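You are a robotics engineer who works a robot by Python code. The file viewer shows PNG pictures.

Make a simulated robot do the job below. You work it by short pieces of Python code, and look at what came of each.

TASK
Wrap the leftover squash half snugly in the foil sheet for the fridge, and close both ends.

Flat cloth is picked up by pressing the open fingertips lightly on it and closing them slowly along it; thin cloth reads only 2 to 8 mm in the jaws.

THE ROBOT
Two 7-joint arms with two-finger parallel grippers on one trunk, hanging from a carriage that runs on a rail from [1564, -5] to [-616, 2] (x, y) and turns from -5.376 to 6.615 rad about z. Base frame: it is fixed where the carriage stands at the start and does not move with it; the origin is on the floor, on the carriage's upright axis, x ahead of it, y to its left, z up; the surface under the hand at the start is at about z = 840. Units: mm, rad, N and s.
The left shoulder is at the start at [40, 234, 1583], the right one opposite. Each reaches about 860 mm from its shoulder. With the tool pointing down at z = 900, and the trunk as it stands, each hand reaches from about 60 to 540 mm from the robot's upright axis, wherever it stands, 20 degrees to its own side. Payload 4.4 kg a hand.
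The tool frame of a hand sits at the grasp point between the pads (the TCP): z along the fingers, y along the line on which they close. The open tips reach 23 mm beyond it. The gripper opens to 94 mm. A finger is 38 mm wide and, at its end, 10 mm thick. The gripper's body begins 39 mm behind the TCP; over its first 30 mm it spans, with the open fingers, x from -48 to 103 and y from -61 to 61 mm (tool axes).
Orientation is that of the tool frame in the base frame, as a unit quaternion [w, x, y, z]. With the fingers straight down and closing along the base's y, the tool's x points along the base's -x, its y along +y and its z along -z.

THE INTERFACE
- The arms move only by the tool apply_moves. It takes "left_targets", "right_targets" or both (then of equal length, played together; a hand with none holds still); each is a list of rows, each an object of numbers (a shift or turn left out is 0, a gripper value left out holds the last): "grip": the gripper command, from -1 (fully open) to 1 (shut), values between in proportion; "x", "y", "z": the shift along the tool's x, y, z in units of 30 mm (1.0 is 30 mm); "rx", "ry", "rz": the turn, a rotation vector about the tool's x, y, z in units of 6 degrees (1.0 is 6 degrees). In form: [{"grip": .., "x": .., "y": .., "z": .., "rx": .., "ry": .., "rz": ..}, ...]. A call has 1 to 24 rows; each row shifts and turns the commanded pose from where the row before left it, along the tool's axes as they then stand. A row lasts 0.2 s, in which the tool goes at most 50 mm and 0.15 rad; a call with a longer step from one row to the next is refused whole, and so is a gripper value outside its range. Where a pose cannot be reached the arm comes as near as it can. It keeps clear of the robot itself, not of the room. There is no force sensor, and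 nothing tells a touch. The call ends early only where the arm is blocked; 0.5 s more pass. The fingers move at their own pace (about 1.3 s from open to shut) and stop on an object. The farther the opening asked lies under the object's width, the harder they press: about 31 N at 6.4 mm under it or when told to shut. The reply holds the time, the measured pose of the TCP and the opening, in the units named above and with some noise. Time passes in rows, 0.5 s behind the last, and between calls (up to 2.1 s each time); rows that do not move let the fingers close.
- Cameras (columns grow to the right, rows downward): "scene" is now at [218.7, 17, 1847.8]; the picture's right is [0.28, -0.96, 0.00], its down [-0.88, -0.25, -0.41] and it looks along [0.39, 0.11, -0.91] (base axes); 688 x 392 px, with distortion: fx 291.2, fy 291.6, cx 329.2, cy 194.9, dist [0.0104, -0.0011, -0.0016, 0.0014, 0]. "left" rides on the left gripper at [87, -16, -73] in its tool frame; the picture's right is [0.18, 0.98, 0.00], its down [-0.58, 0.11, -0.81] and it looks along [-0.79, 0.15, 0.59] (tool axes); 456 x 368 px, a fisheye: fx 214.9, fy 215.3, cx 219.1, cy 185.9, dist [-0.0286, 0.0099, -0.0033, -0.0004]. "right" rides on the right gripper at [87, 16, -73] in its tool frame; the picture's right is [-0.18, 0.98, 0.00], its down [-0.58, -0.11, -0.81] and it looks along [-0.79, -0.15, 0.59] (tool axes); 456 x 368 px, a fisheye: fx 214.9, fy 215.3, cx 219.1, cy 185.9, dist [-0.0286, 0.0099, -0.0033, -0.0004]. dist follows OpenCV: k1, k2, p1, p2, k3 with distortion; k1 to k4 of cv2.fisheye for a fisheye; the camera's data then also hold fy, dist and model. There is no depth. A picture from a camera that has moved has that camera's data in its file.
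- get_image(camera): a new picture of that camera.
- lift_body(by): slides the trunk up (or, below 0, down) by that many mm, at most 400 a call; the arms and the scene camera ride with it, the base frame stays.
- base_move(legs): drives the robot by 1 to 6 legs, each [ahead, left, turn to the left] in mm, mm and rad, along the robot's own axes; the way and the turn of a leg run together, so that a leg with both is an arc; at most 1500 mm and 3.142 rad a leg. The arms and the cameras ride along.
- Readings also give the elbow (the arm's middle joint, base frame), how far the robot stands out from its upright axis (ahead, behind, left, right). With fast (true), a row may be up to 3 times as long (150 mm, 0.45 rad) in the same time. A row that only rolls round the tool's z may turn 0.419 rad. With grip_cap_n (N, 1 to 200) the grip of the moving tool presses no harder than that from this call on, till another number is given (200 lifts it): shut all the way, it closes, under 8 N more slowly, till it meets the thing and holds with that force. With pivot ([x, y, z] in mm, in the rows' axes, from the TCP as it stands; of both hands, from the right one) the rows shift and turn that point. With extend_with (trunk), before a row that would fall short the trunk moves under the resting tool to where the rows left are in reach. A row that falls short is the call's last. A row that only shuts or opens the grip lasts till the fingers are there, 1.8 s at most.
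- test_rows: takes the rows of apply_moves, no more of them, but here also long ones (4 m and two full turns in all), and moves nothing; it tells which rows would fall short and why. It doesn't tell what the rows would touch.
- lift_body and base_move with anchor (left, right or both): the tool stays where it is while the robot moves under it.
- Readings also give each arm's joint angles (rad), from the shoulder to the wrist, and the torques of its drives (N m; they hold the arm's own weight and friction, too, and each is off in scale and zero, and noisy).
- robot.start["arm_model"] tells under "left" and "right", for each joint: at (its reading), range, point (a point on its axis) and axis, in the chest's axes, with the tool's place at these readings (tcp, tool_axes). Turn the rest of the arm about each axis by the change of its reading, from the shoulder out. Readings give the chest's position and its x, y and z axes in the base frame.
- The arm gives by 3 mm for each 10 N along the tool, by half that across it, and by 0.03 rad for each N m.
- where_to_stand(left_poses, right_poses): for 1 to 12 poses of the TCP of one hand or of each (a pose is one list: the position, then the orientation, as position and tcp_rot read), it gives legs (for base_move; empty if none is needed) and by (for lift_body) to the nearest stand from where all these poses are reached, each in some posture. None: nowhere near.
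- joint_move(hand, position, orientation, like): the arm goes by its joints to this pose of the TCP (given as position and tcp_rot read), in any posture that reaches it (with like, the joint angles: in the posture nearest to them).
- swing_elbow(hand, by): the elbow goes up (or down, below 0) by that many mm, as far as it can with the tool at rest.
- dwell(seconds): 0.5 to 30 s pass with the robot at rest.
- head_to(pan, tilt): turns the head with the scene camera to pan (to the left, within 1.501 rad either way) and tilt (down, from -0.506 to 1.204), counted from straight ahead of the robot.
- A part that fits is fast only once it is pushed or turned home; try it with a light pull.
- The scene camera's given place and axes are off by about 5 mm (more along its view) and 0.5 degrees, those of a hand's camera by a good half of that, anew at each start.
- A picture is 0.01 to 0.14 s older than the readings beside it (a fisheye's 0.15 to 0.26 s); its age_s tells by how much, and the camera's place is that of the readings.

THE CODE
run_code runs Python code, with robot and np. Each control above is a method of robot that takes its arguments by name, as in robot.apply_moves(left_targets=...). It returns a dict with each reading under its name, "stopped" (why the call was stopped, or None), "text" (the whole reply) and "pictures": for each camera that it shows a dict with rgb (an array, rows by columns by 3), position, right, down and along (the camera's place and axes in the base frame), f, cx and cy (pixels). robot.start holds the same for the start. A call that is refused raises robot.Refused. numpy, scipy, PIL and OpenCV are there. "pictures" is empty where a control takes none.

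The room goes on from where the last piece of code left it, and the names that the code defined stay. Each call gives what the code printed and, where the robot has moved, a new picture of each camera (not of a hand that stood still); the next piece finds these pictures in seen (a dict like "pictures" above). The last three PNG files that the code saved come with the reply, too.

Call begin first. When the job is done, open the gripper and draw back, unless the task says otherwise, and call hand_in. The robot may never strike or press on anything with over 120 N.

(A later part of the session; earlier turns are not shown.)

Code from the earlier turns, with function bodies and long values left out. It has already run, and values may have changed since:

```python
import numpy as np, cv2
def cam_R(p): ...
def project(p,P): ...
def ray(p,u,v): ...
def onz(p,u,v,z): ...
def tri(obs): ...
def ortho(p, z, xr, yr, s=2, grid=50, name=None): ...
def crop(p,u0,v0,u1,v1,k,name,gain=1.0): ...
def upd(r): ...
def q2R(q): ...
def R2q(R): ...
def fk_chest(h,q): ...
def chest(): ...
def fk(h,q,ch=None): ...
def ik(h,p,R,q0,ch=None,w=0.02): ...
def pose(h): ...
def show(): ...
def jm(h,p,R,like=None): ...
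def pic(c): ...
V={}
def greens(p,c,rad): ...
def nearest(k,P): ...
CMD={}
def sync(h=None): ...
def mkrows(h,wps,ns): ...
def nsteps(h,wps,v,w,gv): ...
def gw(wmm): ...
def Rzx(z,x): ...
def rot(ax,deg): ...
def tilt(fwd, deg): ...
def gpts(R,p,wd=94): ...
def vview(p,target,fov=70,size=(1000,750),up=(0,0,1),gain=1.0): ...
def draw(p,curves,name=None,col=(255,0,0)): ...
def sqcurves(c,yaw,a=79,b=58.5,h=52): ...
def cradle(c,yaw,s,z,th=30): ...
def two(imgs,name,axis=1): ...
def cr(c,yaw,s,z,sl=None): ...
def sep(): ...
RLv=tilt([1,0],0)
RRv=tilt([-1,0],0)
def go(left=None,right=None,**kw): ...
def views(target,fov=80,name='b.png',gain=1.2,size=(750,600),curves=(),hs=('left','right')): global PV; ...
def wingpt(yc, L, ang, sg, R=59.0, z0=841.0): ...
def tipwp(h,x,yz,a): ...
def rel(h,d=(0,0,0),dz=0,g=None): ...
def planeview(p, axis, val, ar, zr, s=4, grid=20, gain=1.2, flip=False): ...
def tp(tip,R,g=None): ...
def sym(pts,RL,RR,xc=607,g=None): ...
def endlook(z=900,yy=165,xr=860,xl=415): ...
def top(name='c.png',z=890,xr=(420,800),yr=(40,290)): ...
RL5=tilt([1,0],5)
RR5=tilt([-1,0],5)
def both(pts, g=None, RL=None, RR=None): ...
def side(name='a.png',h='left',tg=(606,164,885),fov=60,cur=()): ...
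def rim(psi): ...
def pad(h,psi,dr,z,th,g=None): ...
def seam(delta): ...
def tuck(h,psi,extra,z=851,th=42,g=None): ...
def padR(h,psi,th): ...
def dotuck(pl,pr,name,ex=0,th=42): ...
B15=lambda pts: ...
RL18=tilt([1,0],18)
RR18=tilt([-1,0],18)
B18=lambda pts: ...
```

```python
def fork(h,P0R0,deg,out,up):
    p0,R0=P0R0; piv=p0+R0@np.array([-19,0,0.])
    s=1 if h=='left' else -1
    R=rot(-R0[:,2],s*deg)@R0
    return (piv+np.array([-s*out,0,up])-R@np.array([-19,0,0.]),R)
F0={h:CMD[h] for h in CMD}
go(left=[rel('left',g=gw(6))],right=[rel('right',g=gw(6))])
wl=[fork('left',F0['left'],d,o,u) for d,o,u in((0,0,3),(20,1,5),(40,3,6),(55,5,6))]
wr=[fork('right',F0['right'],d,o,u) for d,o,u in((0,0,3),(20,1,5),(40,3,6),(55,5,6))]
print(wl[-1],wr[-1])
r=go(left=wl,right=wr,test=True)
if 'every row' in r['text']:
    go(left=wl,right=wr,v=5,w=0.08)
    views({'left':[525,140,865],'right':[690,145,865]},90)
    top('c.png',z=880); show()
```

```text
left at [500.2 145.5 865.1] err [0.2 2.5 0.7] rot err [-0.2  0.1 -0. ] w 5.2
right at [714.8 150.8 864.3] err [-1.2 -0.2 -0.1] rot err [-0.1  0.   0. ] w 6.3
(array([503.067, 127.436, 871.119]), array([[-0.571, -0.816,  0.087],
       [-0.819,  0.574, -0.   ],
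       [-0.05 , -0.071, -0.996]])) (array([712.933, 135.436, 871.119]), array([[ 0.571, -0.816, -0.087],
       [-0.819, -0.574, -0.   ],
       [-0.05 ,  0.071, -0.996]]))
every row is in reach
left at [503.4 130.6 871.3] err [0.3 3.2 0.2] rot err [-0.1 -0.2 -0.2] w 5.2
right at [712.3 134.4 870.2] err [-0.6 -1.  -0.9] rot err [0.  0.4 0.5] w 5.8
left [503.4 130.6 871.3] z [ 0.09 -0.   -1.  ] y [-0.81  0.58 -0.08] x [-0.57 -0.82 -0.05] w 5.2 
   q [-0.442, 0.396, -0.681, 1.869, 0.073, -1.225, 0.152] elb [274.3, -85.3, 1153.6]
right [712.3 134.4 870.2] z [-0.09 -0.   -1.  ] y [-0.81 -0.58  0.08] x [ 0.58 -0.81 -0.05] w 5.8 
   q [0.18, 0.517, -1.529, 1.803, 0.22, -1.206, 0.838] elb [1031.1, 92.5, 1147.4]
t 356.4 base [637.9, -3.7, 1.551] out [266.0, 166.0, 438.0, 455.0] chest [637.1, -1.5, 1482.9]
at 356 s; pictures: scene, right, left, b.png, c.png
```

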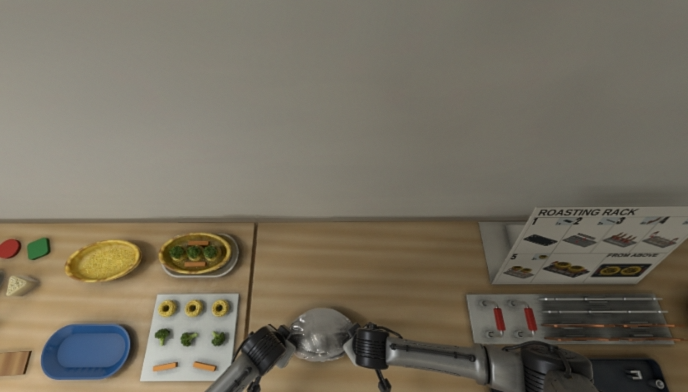

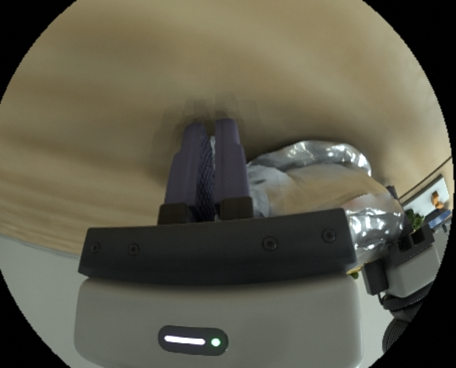

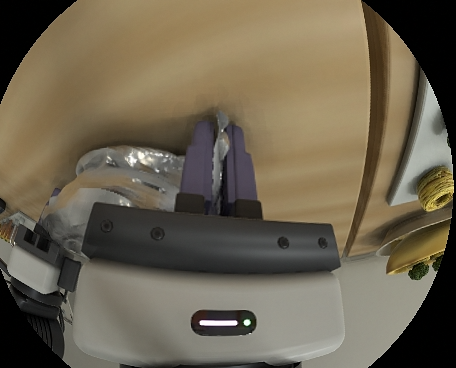

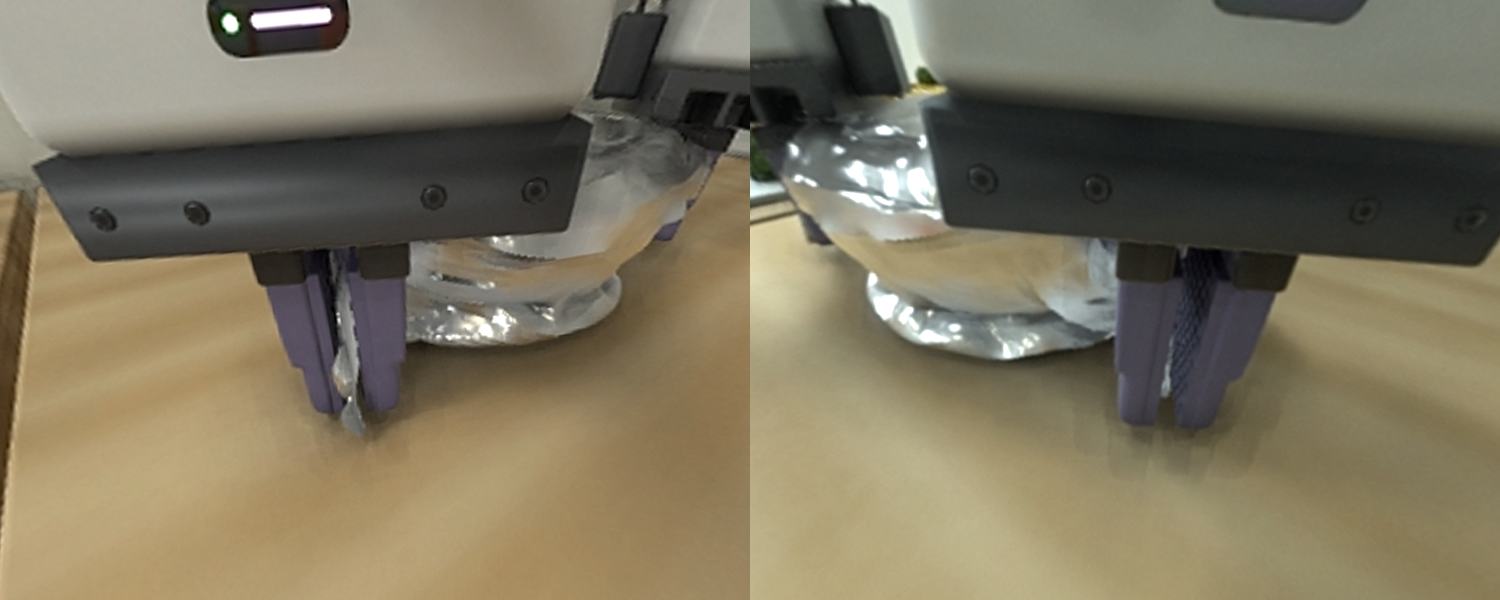

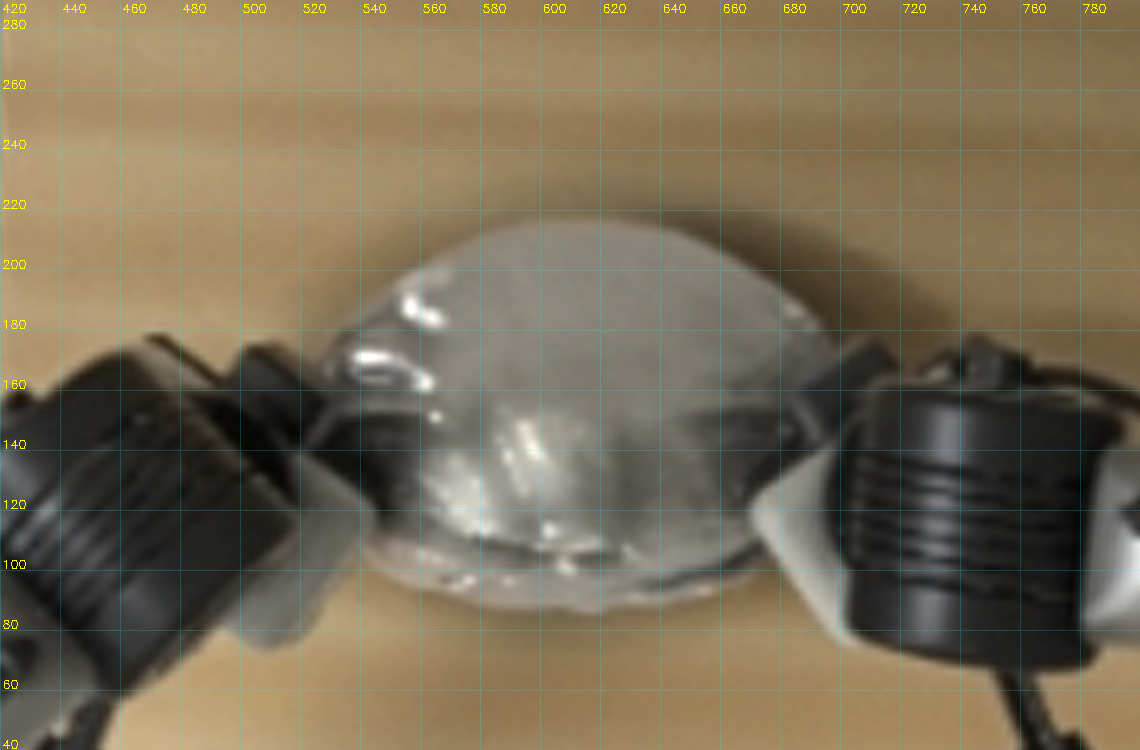

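```python
go(left=[rel('left',g=1)],right=[rel('right',g=1)])
go(left=[rel('left',g=gw(8))],right=[rel('right',g=gw(8))])
go(left=[rel('left',d=(-2,-1,0),dz=-30),rel('left',d=(-10,-4,0),dz=-80)],right=[rel('right',d=(2,-1,0),dz=-30),rel('right',d=(10,-4,0),dz=-80)],v=10)
go(left=[([450,100,945],tilt([1,0.5],22),-1)],right=[([765,105,935],tilt([-1,0.5],24),-1)],v=20,w=0.12)
views({'left':[525,143,870],'right':[690,150,870]},55,size=(750,700),gain=1.35)
top('c.png',z=870)
```

```text
left at [504.6 128.7 870. ] err [ 1.5  1.3 -1.1] rot err [-0.2  0.4 -0.2] w 2.7
right at [712.1 133.9 870.2] err [-0.8 -1.5 -0.9] rot err [-0.1  0.6  0. ] w 1.8
left at [505.4 128.6 870.4] err [ 2.3  1.2 -0.7] rot err [-0.2  0.2 -0.3] w 6.6
right at [712.8 134.  870.1] err [-0.1 -1.4 -1. ] rot err [-0.1  0.6  0. ] w 7.5
left at [486.5 125.  952.5] err [0.4 1.6 1.7] rot err [-0.1  0.3 -0.3] w 7.0
right at [727.5 132.  950.6] err [-2.4  0.6 -0.2] rot err [-0.   0.4 -0.1] w 7.7
left at [450.3 102.2 942.8] err [ 0.3  2.2 -2.2] rot err [ 0.3  0.  -0. ] w 94.0
right at [763.1 104.  934.4] err [-1.9 -1.  -0.6] rot err [0.  0.2 0.3] w 93.9
at 362 s; pictures: scene, right, left, b.png, c.png
```

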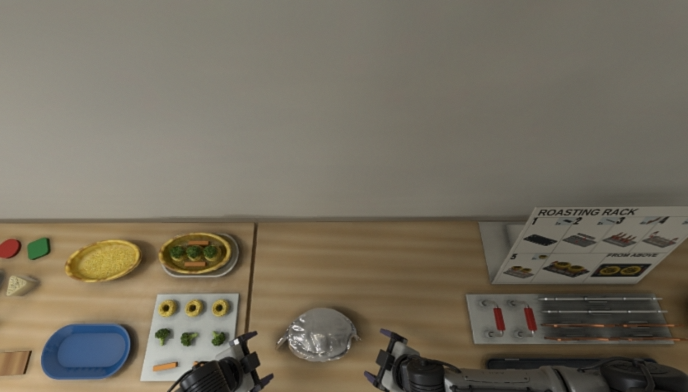

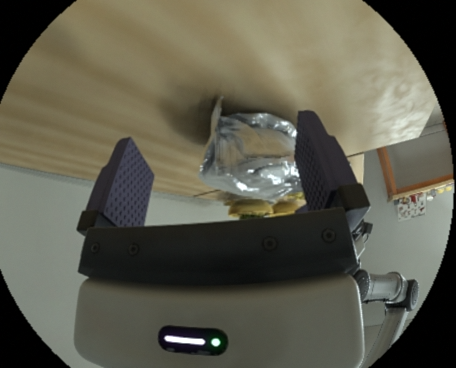

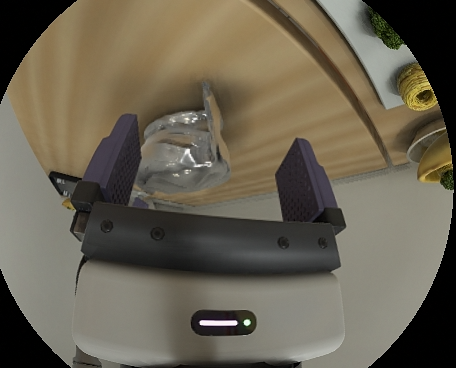

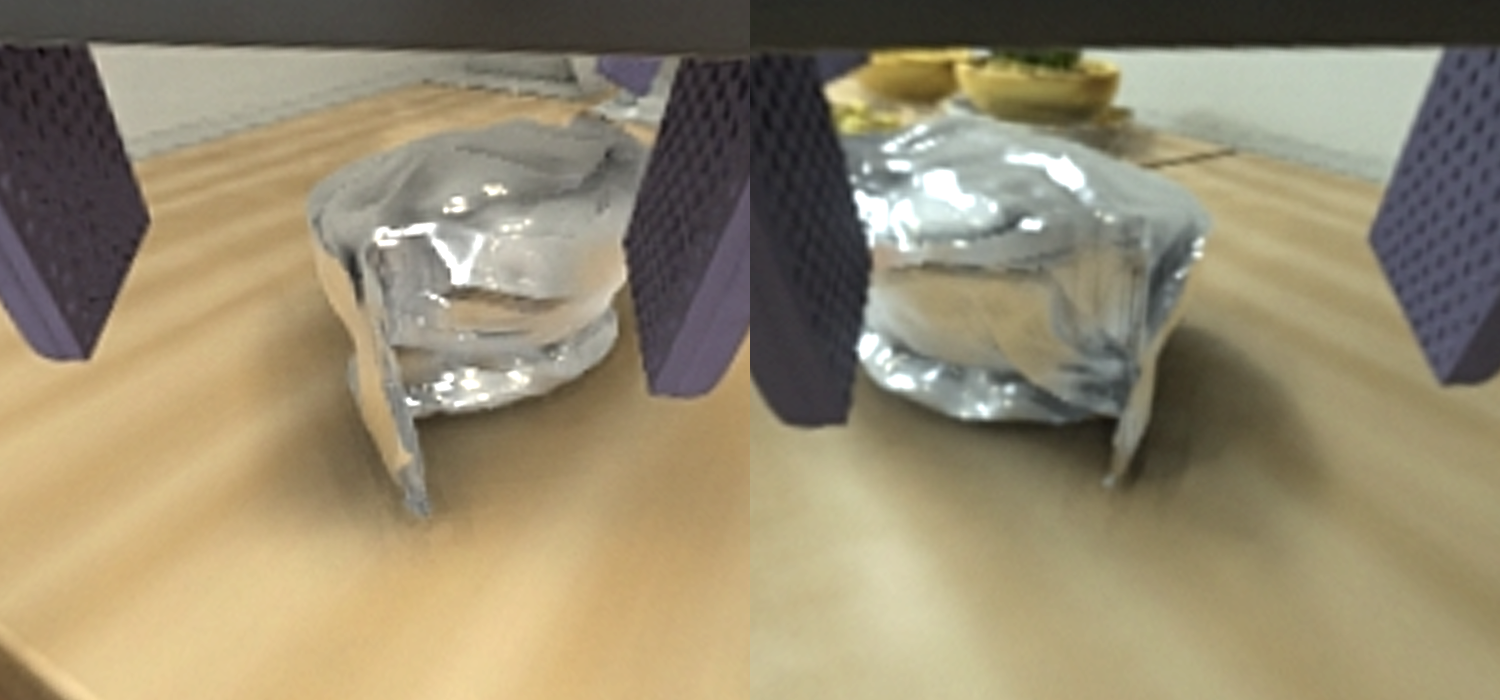

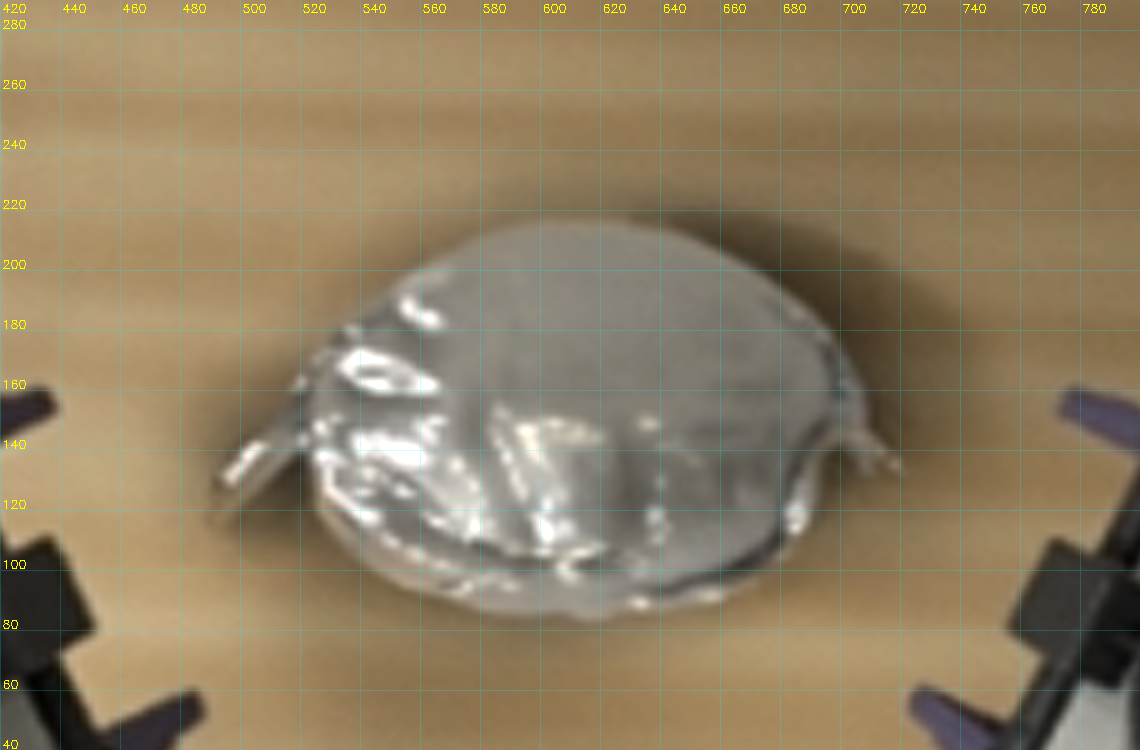

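```python
C=np.array([610.,153.]); YW=2
def endR(h,psi,th):
    return rot('z',psi-90)@rot('x',-th)@(RLv if h=='left' else RRv)
def endpad(h,psi,th,m,lat,z=850,g=None):
    P,u=rim(psi); hh=(P-C)@u; t=np.radians(th); v=np.array([-u[1],u[0]])
    H=np.hypot(hh*np.cos(t),57*np.sin(t)); r=(H+13+m-(897-850)*np.sin(t))/np.cos(t)
    l0=((P-C)@v)*0.9
    q=C+v*(l0+lat)+u*r; return tp([q[0],q[1],z],endR(h,psi,th),g)
L=lambda m,z=850,g=None,psi=190,th=22,lat=14: endpad('left',psi,th,m,lat,z,g)
Rr=lambda m,z=850,g=None,psi=-10,th=22,lat=-8: endpad('right',psi,th,m,lat,z,g)
for m in (52,8): print(L(m)[0]+23*L(m)[1][:,2],Rr(m)[0]+23*Rr(m)[1][:,2])
print(L(8,psi=208,th=28,lat=2)[0]+23*L(8,psi=208,th=28)[1][:,2],Rr(8,psi=-26,th=28,lat=0)[0]+23*Rr(8,psi=-26,th=28)[1][:,2])
wl=[L(52,925,1),L(52,925),L(50)]; wr=[Rr(48,925,1),Rr(48,925),Rr(46)]
r=go(left=wl,right=wr,test=True)
if 'every row' in r['text']:
    go(left=wl,right=wr,v=18,w=0.13); show()
    views({'left':[505,135,860],'right':[712,140,860]},90,name='a.png')
    go(left=[L(8)],right=[Rr(8)],v=4)
    views({'left':[525,135,865],'right':[695,140,865]},90)
    top('c.png',z=880)
```

```text
[479.672 120.231 850.   ] [741.338 128.286 850.   ]
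[526.407 128.471 850.   ] [694.603 136.526 850.   ]
[533.211 124.593 850.   ] [688.515 129.989 850.   ]
every row is in reach
left at [474.3 121.8 870.6] err [ 1.   2.7 -0.7] rot err [ 0.1 -0.2  0. ] w 0.1
right at [741.8 128.1 871.3] err [-1.6  0.2 -0. ] rot err [-0.3  0.4  0.3] w 0.3
left [474.3 121.8 870.6] z [ 0.37  0.07 -0.93] y [-0.91 -0.16 -0.38] x [ 0.17 -0.98 -0.  ] w 0.1 
   q [-0.621, 0.382, -0.393, 1.873, 0.428, -0.935, 0.52] elb [273.9, -133.7, 1180.1]
right [741.8 128.1 871.3] z [-0.38  0.06 -0.93] y [-0.91  0.16  0.38] x [-0.17 -0.99  0.01] w 0.3 
   q [-0.03, 0.665, -1.293, 1.84, 0.225, -0.808, 1.405] elb [1079.3, 28.3, 1170.3]
t 365.8 base [637.9, -3.7, 1.551] out [266.0, 221.0, 438.0, 516.0] chest [636.9, -0.8, 1483.1]
left at [517.9 129.1 871.2] err [-0.   2.1 -0.1] rot err [ 0.  -0.1  0. ] w 0.1
right at [703.2 134.1 868.8] err [ 0.1 -0.9 -2.5] rot err [-0.2  0.3  0.3] w 0.3
at 369 s; pictures: scene, right, left, a.png, b.png, c.png
```

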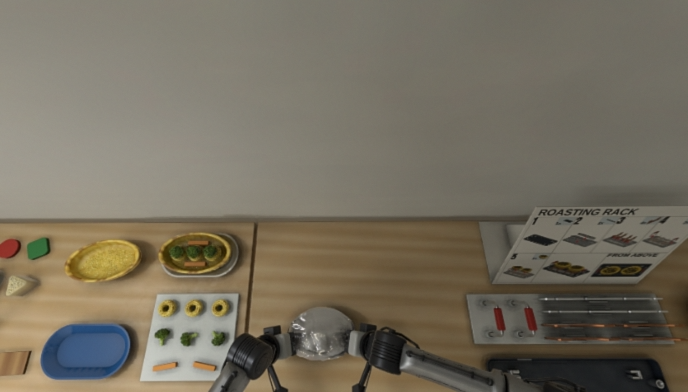

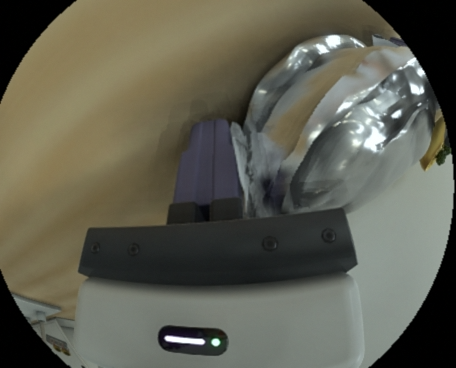

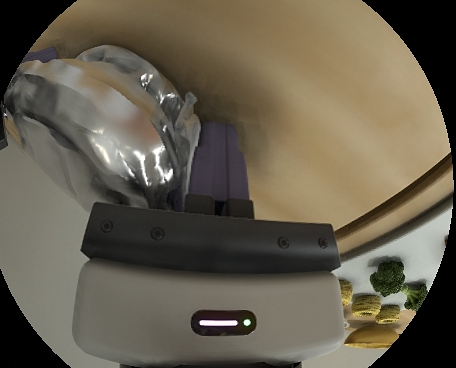

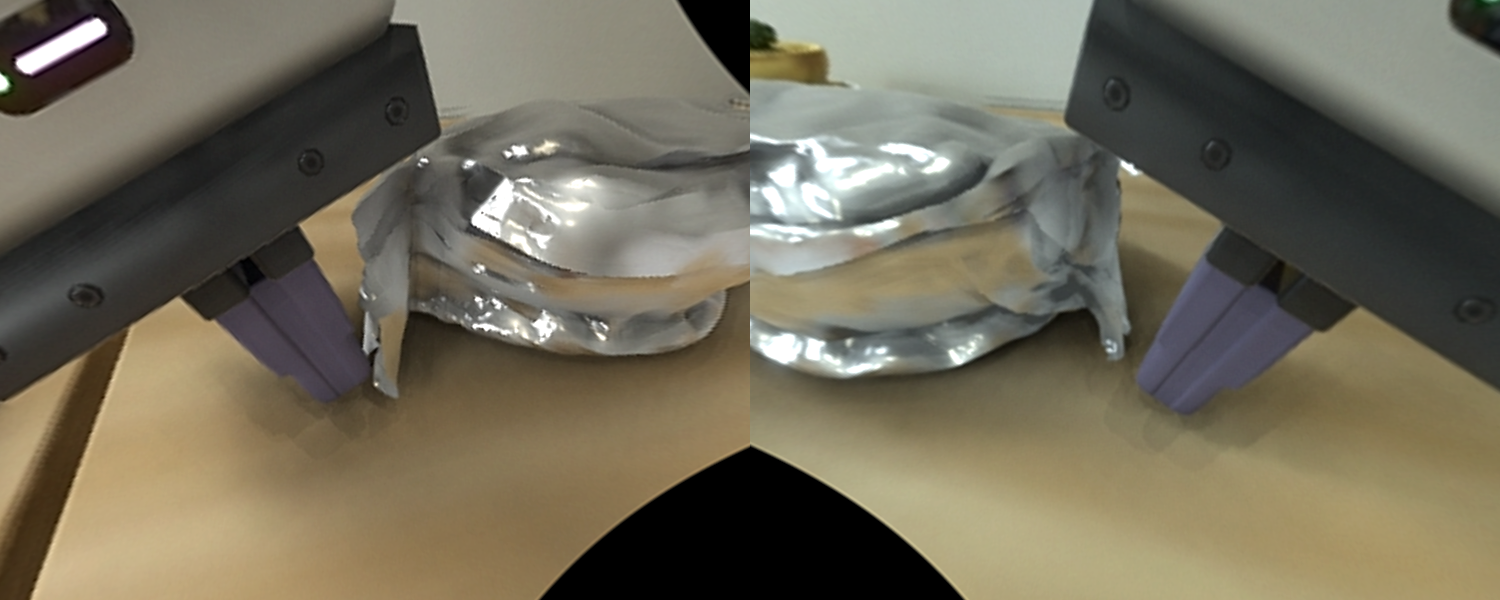

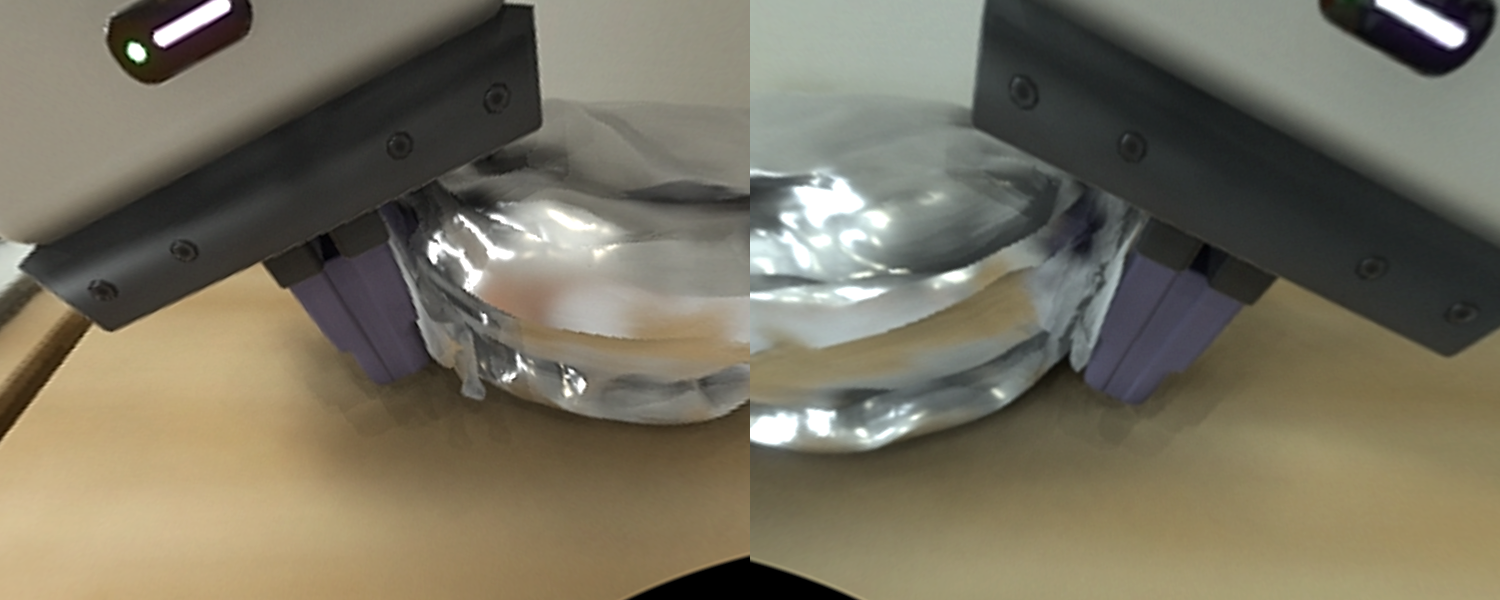

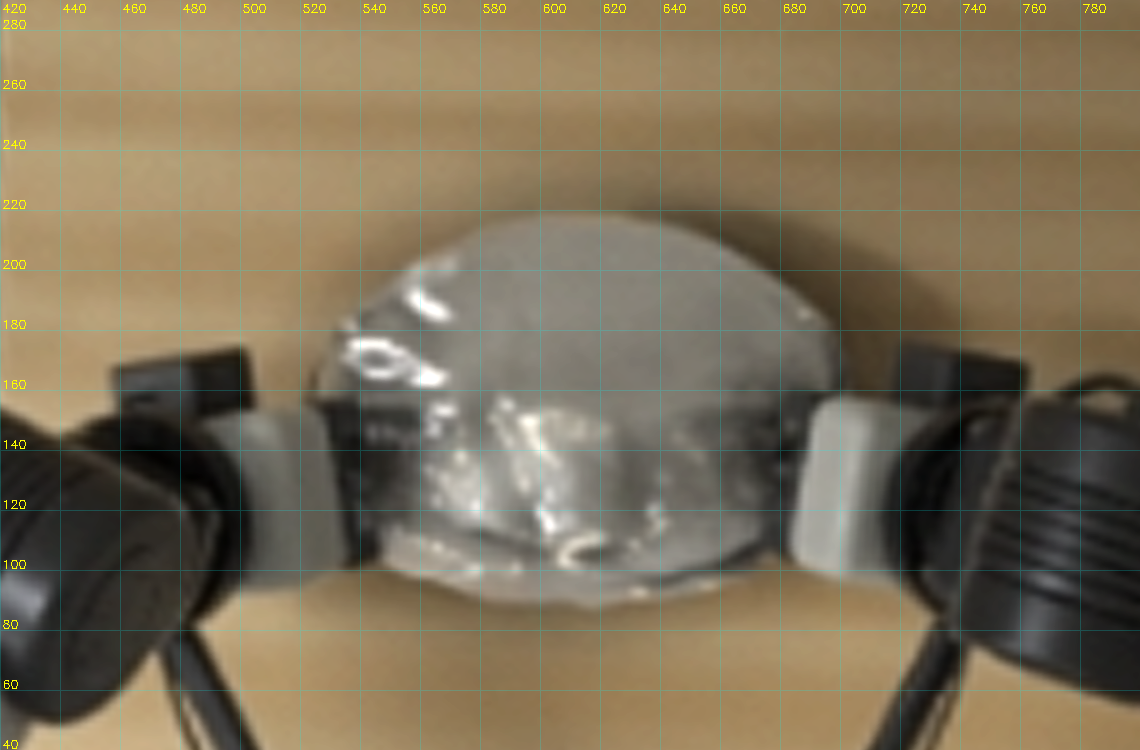

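```python
C=np.array([610.,155.5])
go(left=[L(4,psi=196,th=26,lat=10),L(3,psi=208,th=32,lat=5)],right=[Rr(4,psi=-14,th=26,lat=-6),Rr(3,psi=-24,th=32,lat=-2)],v=3,w=0.06)
views({'left':[535,135,865],'right':[685,140,865]},90,name='a.png')
go(left=[L(35,855,psi=208,th=32,lat=5),L(50,925,psi=208,th=20,lat=5)],right=[Rr(35,855,psi=-24,th=32,lat=-2),Rr(50,925,psi=-24,th=20,lat=-2)],v=14)
go(left=[([455,105,940],tilt([1,0.35],24),-1)],right=[([770,110,915],tilt([-1,0.35],30),-1)],v=20,w=0.13)
views({'left':[560,148,872],'right':[660,150,872]},55,size=(750,700),gain=1.35)
top('c.png',z=890)
```

```text
left at [529.6 124.3 868.6] err [-0.6  2.2 -0.9] rot err [-0.   0.3  0.1] w 0.1
right at [692.7 128.8 867.8] err [-0.4 -1.7 -1.7] rot err [-0.3  0.1  0.3] w 0.3
left at [484.9 101.4 946. ] err [-0.3  3.2 -0.6] rot err [-0.  -0.1  0.2] w 0.1
right at [739.1 109.3 945.1] err [-0.6 -0.4 -1.5] rot err [-0.3  0.4  0.3] w 0.3
left at [456.4 107.5 940.9] err [1.4 2.5 0.9] rot err [-0.1  0.1 -0.1] w 94.1
right at [768.1 110.7 913.5] err [-1.9  0.7 -1.5] rot err [0.  0.3 0.1] w 94.1
at 376 s; pictures: scene, right, left, a.png, b.png, c.png
```

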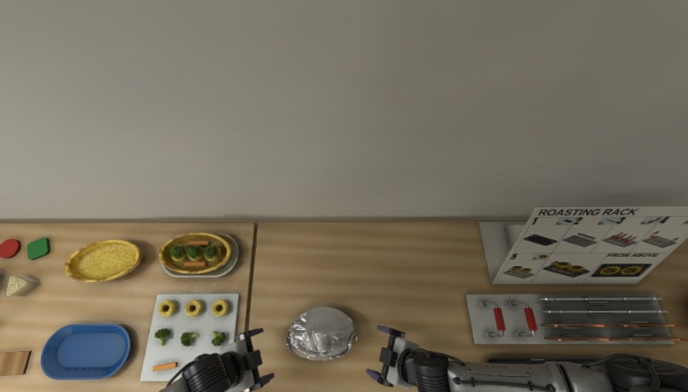

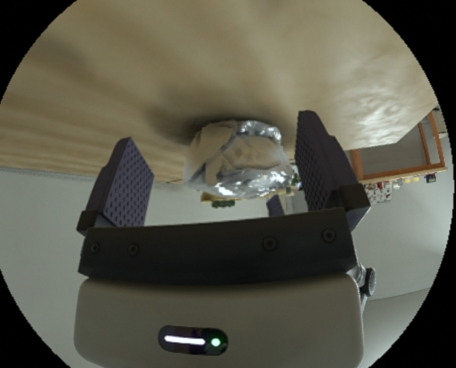

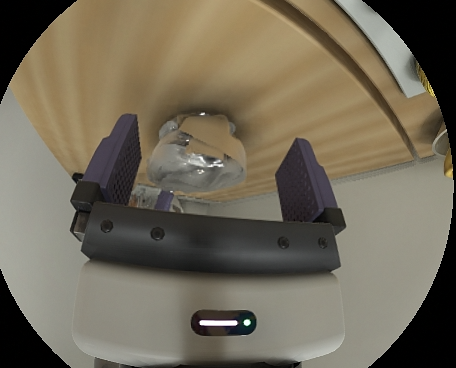

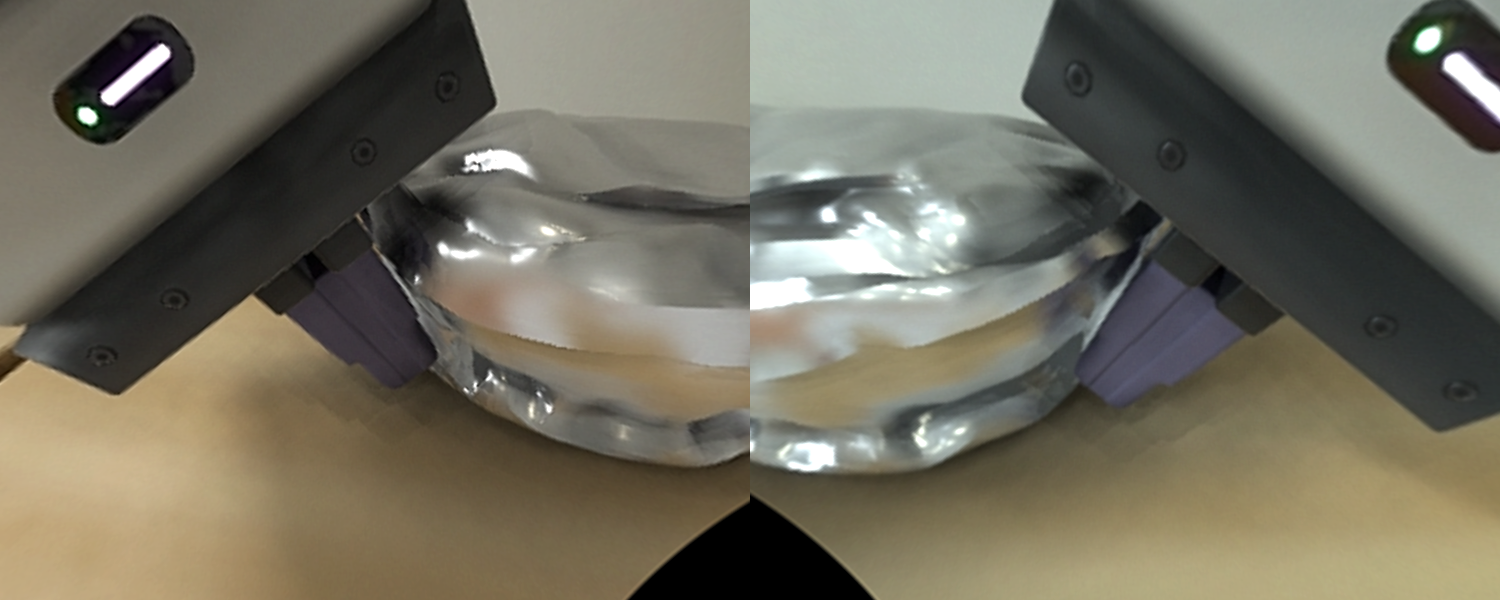

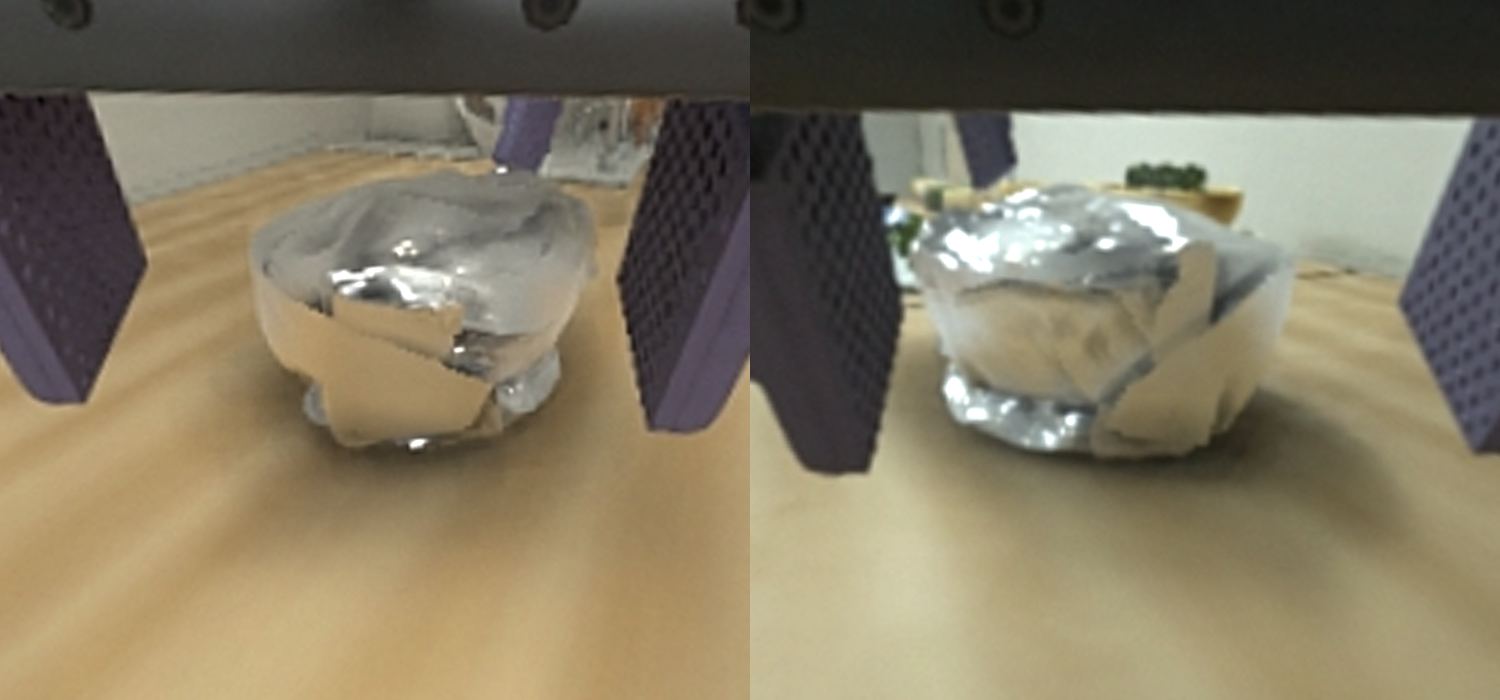

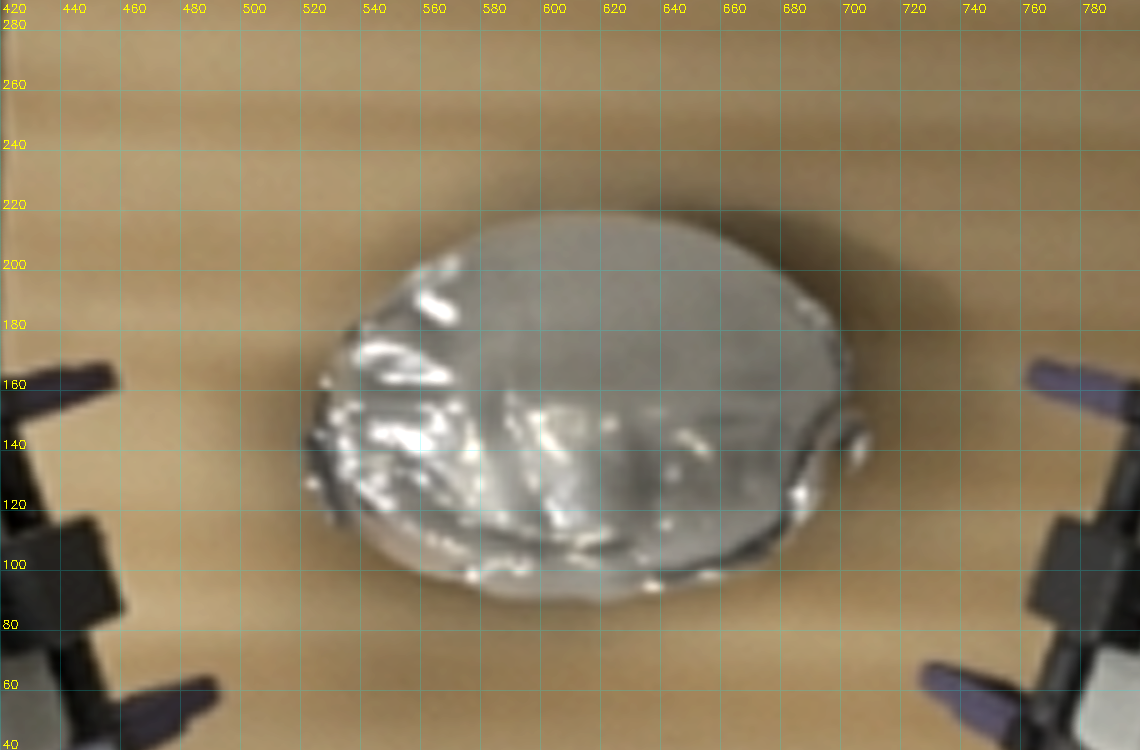

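```python
wl=[([520,30,975],tilt([0.5,1],25)),([610,0,903],tilt([0,1],38))]
wr=[([760,200,985],tilt([-1,-0.3],15)),([690,275,930],tilt([-0.55,-1],24))]
r=go(left=wl,right=wr,test=True)
if 'every row' in r['text']:
    go(left=wl,right=wr,v=30,w=0.14); show()
    cur=sqcurves([613,157,897],2,80,60,57)
    pl,pr=pic('left'),pic('right')
    vl=vview(pl,[613,157,878],52,(1100,700),gain=1.3); vr=vview(pr,[613,157,878],52,(1100,700),gain=1.3)
    draw(vl,[],'a.png'); draw(vr,[],'b.png'); draw(vl,cur,'c.png')
```

```text
every row is in reach
left at [610.7   0.6 904. ] err [0.7 0.6 1. ] rot err [0.1 0.3 0. ] w 94.1
right at [688.6 273.9 930.2] err [-1.4 -1.1  0.2] rot err [-0.1  0.4  0.4] w 94.1
left [610.7   0.6 904. ] z [-0.    0.62 -0.79] y [-1.   -0.    0.01] x [-0.   -0.79 -0.62] w 94.1 
   q [-0.744, 0.209, -0.963, 1.674, -1.3, -0.977, 1.553] elb [346.3, -196.3, 1199.2]
right [688.6 273.9 930.2] z [-0.2  -0.36 -0.91] y [ 0.88 -0.48 -0.01] x [ 0.43  0.8  -0.41] w 94.1 
   q [1.03, 0.332, -2.152, 1.634, 1.379, -0.766, -1.306] elb [974.1, 332.0, 1279.2]
t 380.2 base [637.9, -3.7, 1.551] out [420.0, 281.0, 360.0, 410.0] chest [637.1, -1.5, 1483.6]
at 380 s; pictures: scene, right, left, a.png, b.png, c.png
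```

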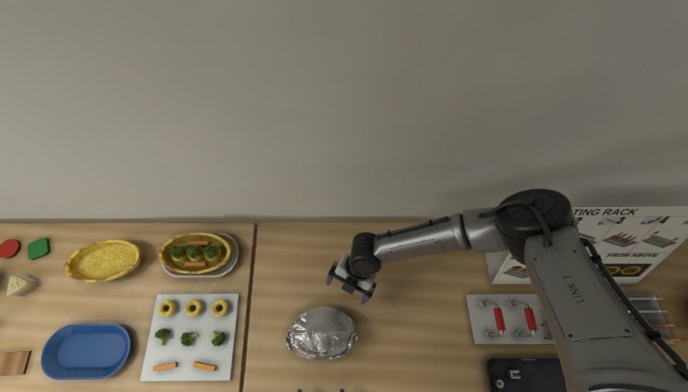

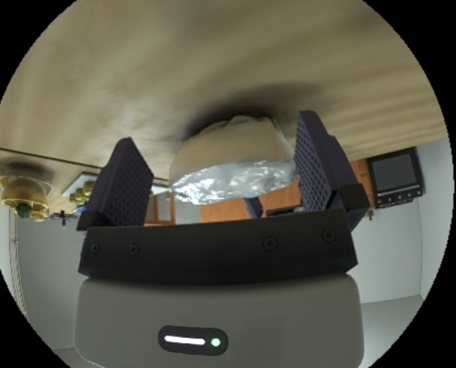

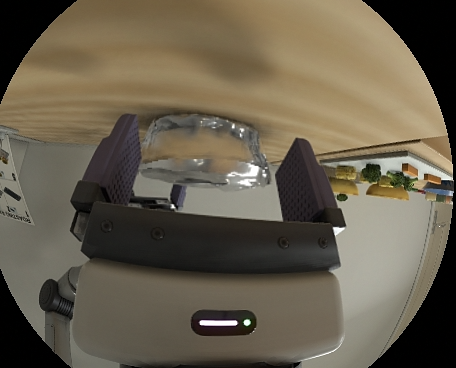

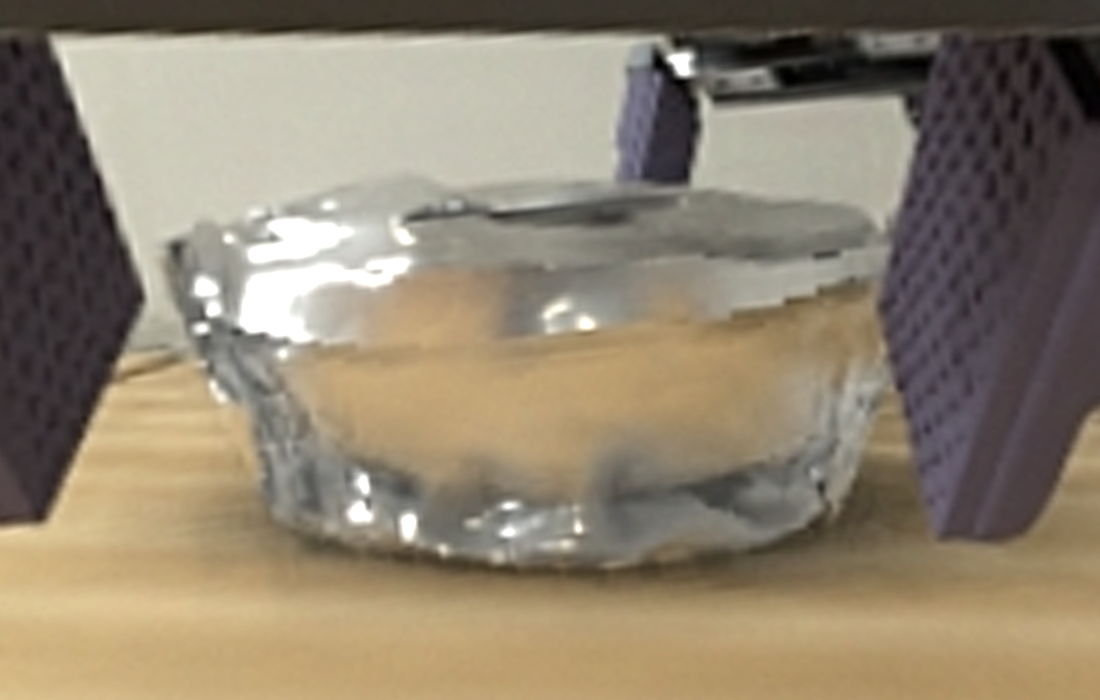

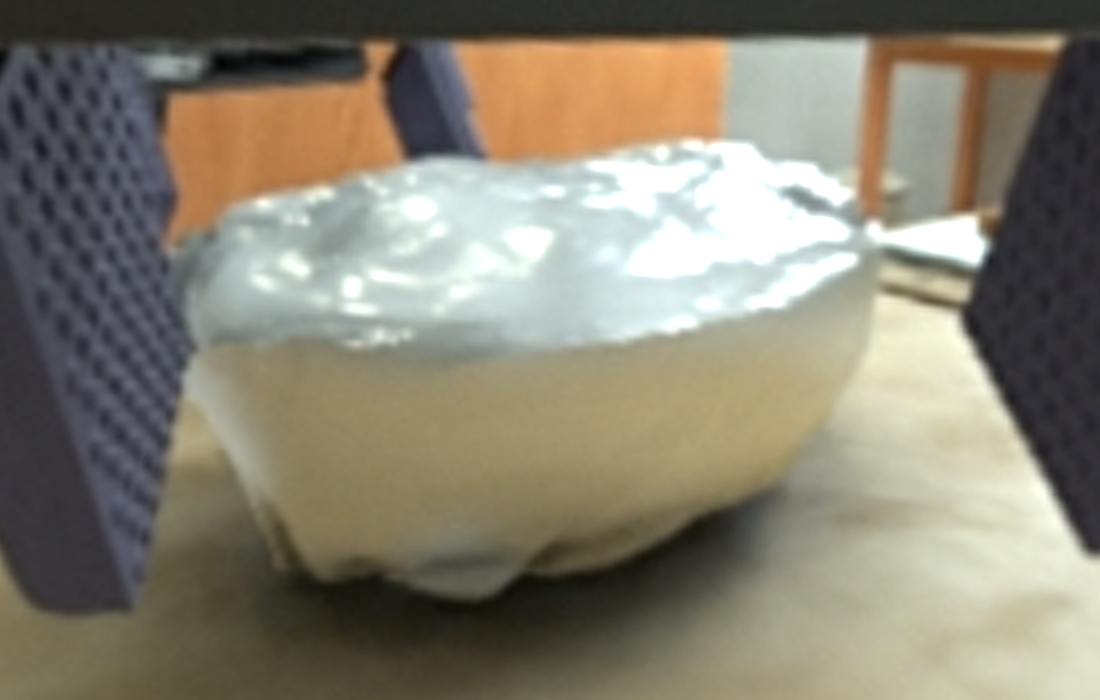

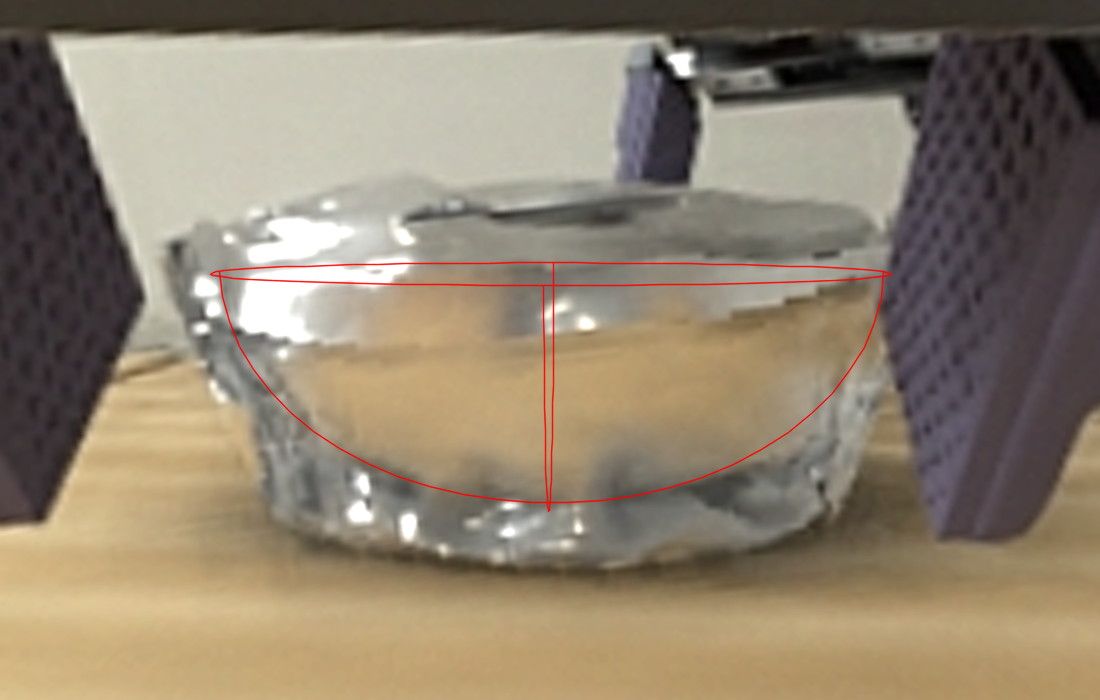

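```python
def sat(p,P):
    uv=project(p,np.array(P,float)).round().astype(int); a=p['rgb'][uv[1]-2:uv[1]+3,uv[0]-2:uv[0]+3].reshape(-1,3).mean(0); return a.round(),round(a[2]/a[0],2)
print('bare squash L',sat(V['L4'],[765,85,880]),'R',sat(V['R4'],[815,38,878]))
print('packet L',sat(pl,[613,100,875]),'table',sat(pl,[613,40,840]),'| packet R',sat(pr,[640,208,875]),'table',sat(pr,[690,230,840]))
go(left=[([560,10,985],tilt([0.4,1],20)),([440,120,1060],tilt([0.5,1],0))],right=[([750,220,1000],tilt([-1,-0.3],12)),([810,130,1060],tilt([-1,0.6],0))],v=30,w=0.14)
upd(robot.lift_body(by=100)); sync()
pA=pic('scene'); upd(robot.dwell(seconds=6)); pB=pic('scene'); show()
two([ortho(V['S3'],850,(-300,1500),(-20,480),0.9,grid=0).transpose(1,0,2)[:,::-1],ortho(pB,850,(-300,1500),(-20,480),0.9,grid=0).transpose(1,0,2)[:,::-1]],'a.png',axis=0)
two([ortho(p,895,(500,730),(70,250),3,grid=20) for p in(pA,pB)],'b.png')
```

```text
bare squash L (array([109.,  89.,  42.]), np.float64(0.39)) R (array([133., 113.,  51.]), np.float64(0.38))
packet L (array([147., 126.,  92.]), np.float64(0.62)) table (array([148., 128.,  93.]), np.float64(0.62)) | packet R (array([121., 111.,  81.]), np.float64(0.67)) table (array([114., 106.,  81.]), np.float64(0.71))
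left at [ 448.2  113.2 1052.9] err [ 8.2 -6.8 -7.1] rot err [ 1.4 -0.6  0.6] w 94.1
right at [ 809.4  129.8 1057.9] err [-0.6 -0.2 -2.1] rot err [-0.4  0.2  0.1] w 94.1
left [ 448.9  113.7 1151.7] z [ 0.01  0.03 -1.  ] y [-0.9   0.44  0.  ] x [-0.44 -0.9  -0.03] w 94.1 
   q [-0.506, 0.681, -0.702, 2.51, 0.093, -1.67, 0.508] elb [180.5, -77.9, 1307.2]
right [ 808.7  129.1 1157.3] z [-0.01 -0.   -1.  ] y [-0.51 -0.86  0.01] x [ 0.86 -0.51 -0.  ] w 94.1 
   q [0.634, 0.826, -1.885, 2.487, 0.394, -1.545, 0.738] elb [1128.8, 183.2, 1356.4]
t 391.0 base [637.9, -3.7, 1.551] out [267.0, 163.0, 535.0, 564.0] chest [637.4, -1.8, 1582.4]
at 391 s; pictures: scene, right, left, a.png, b.png
```

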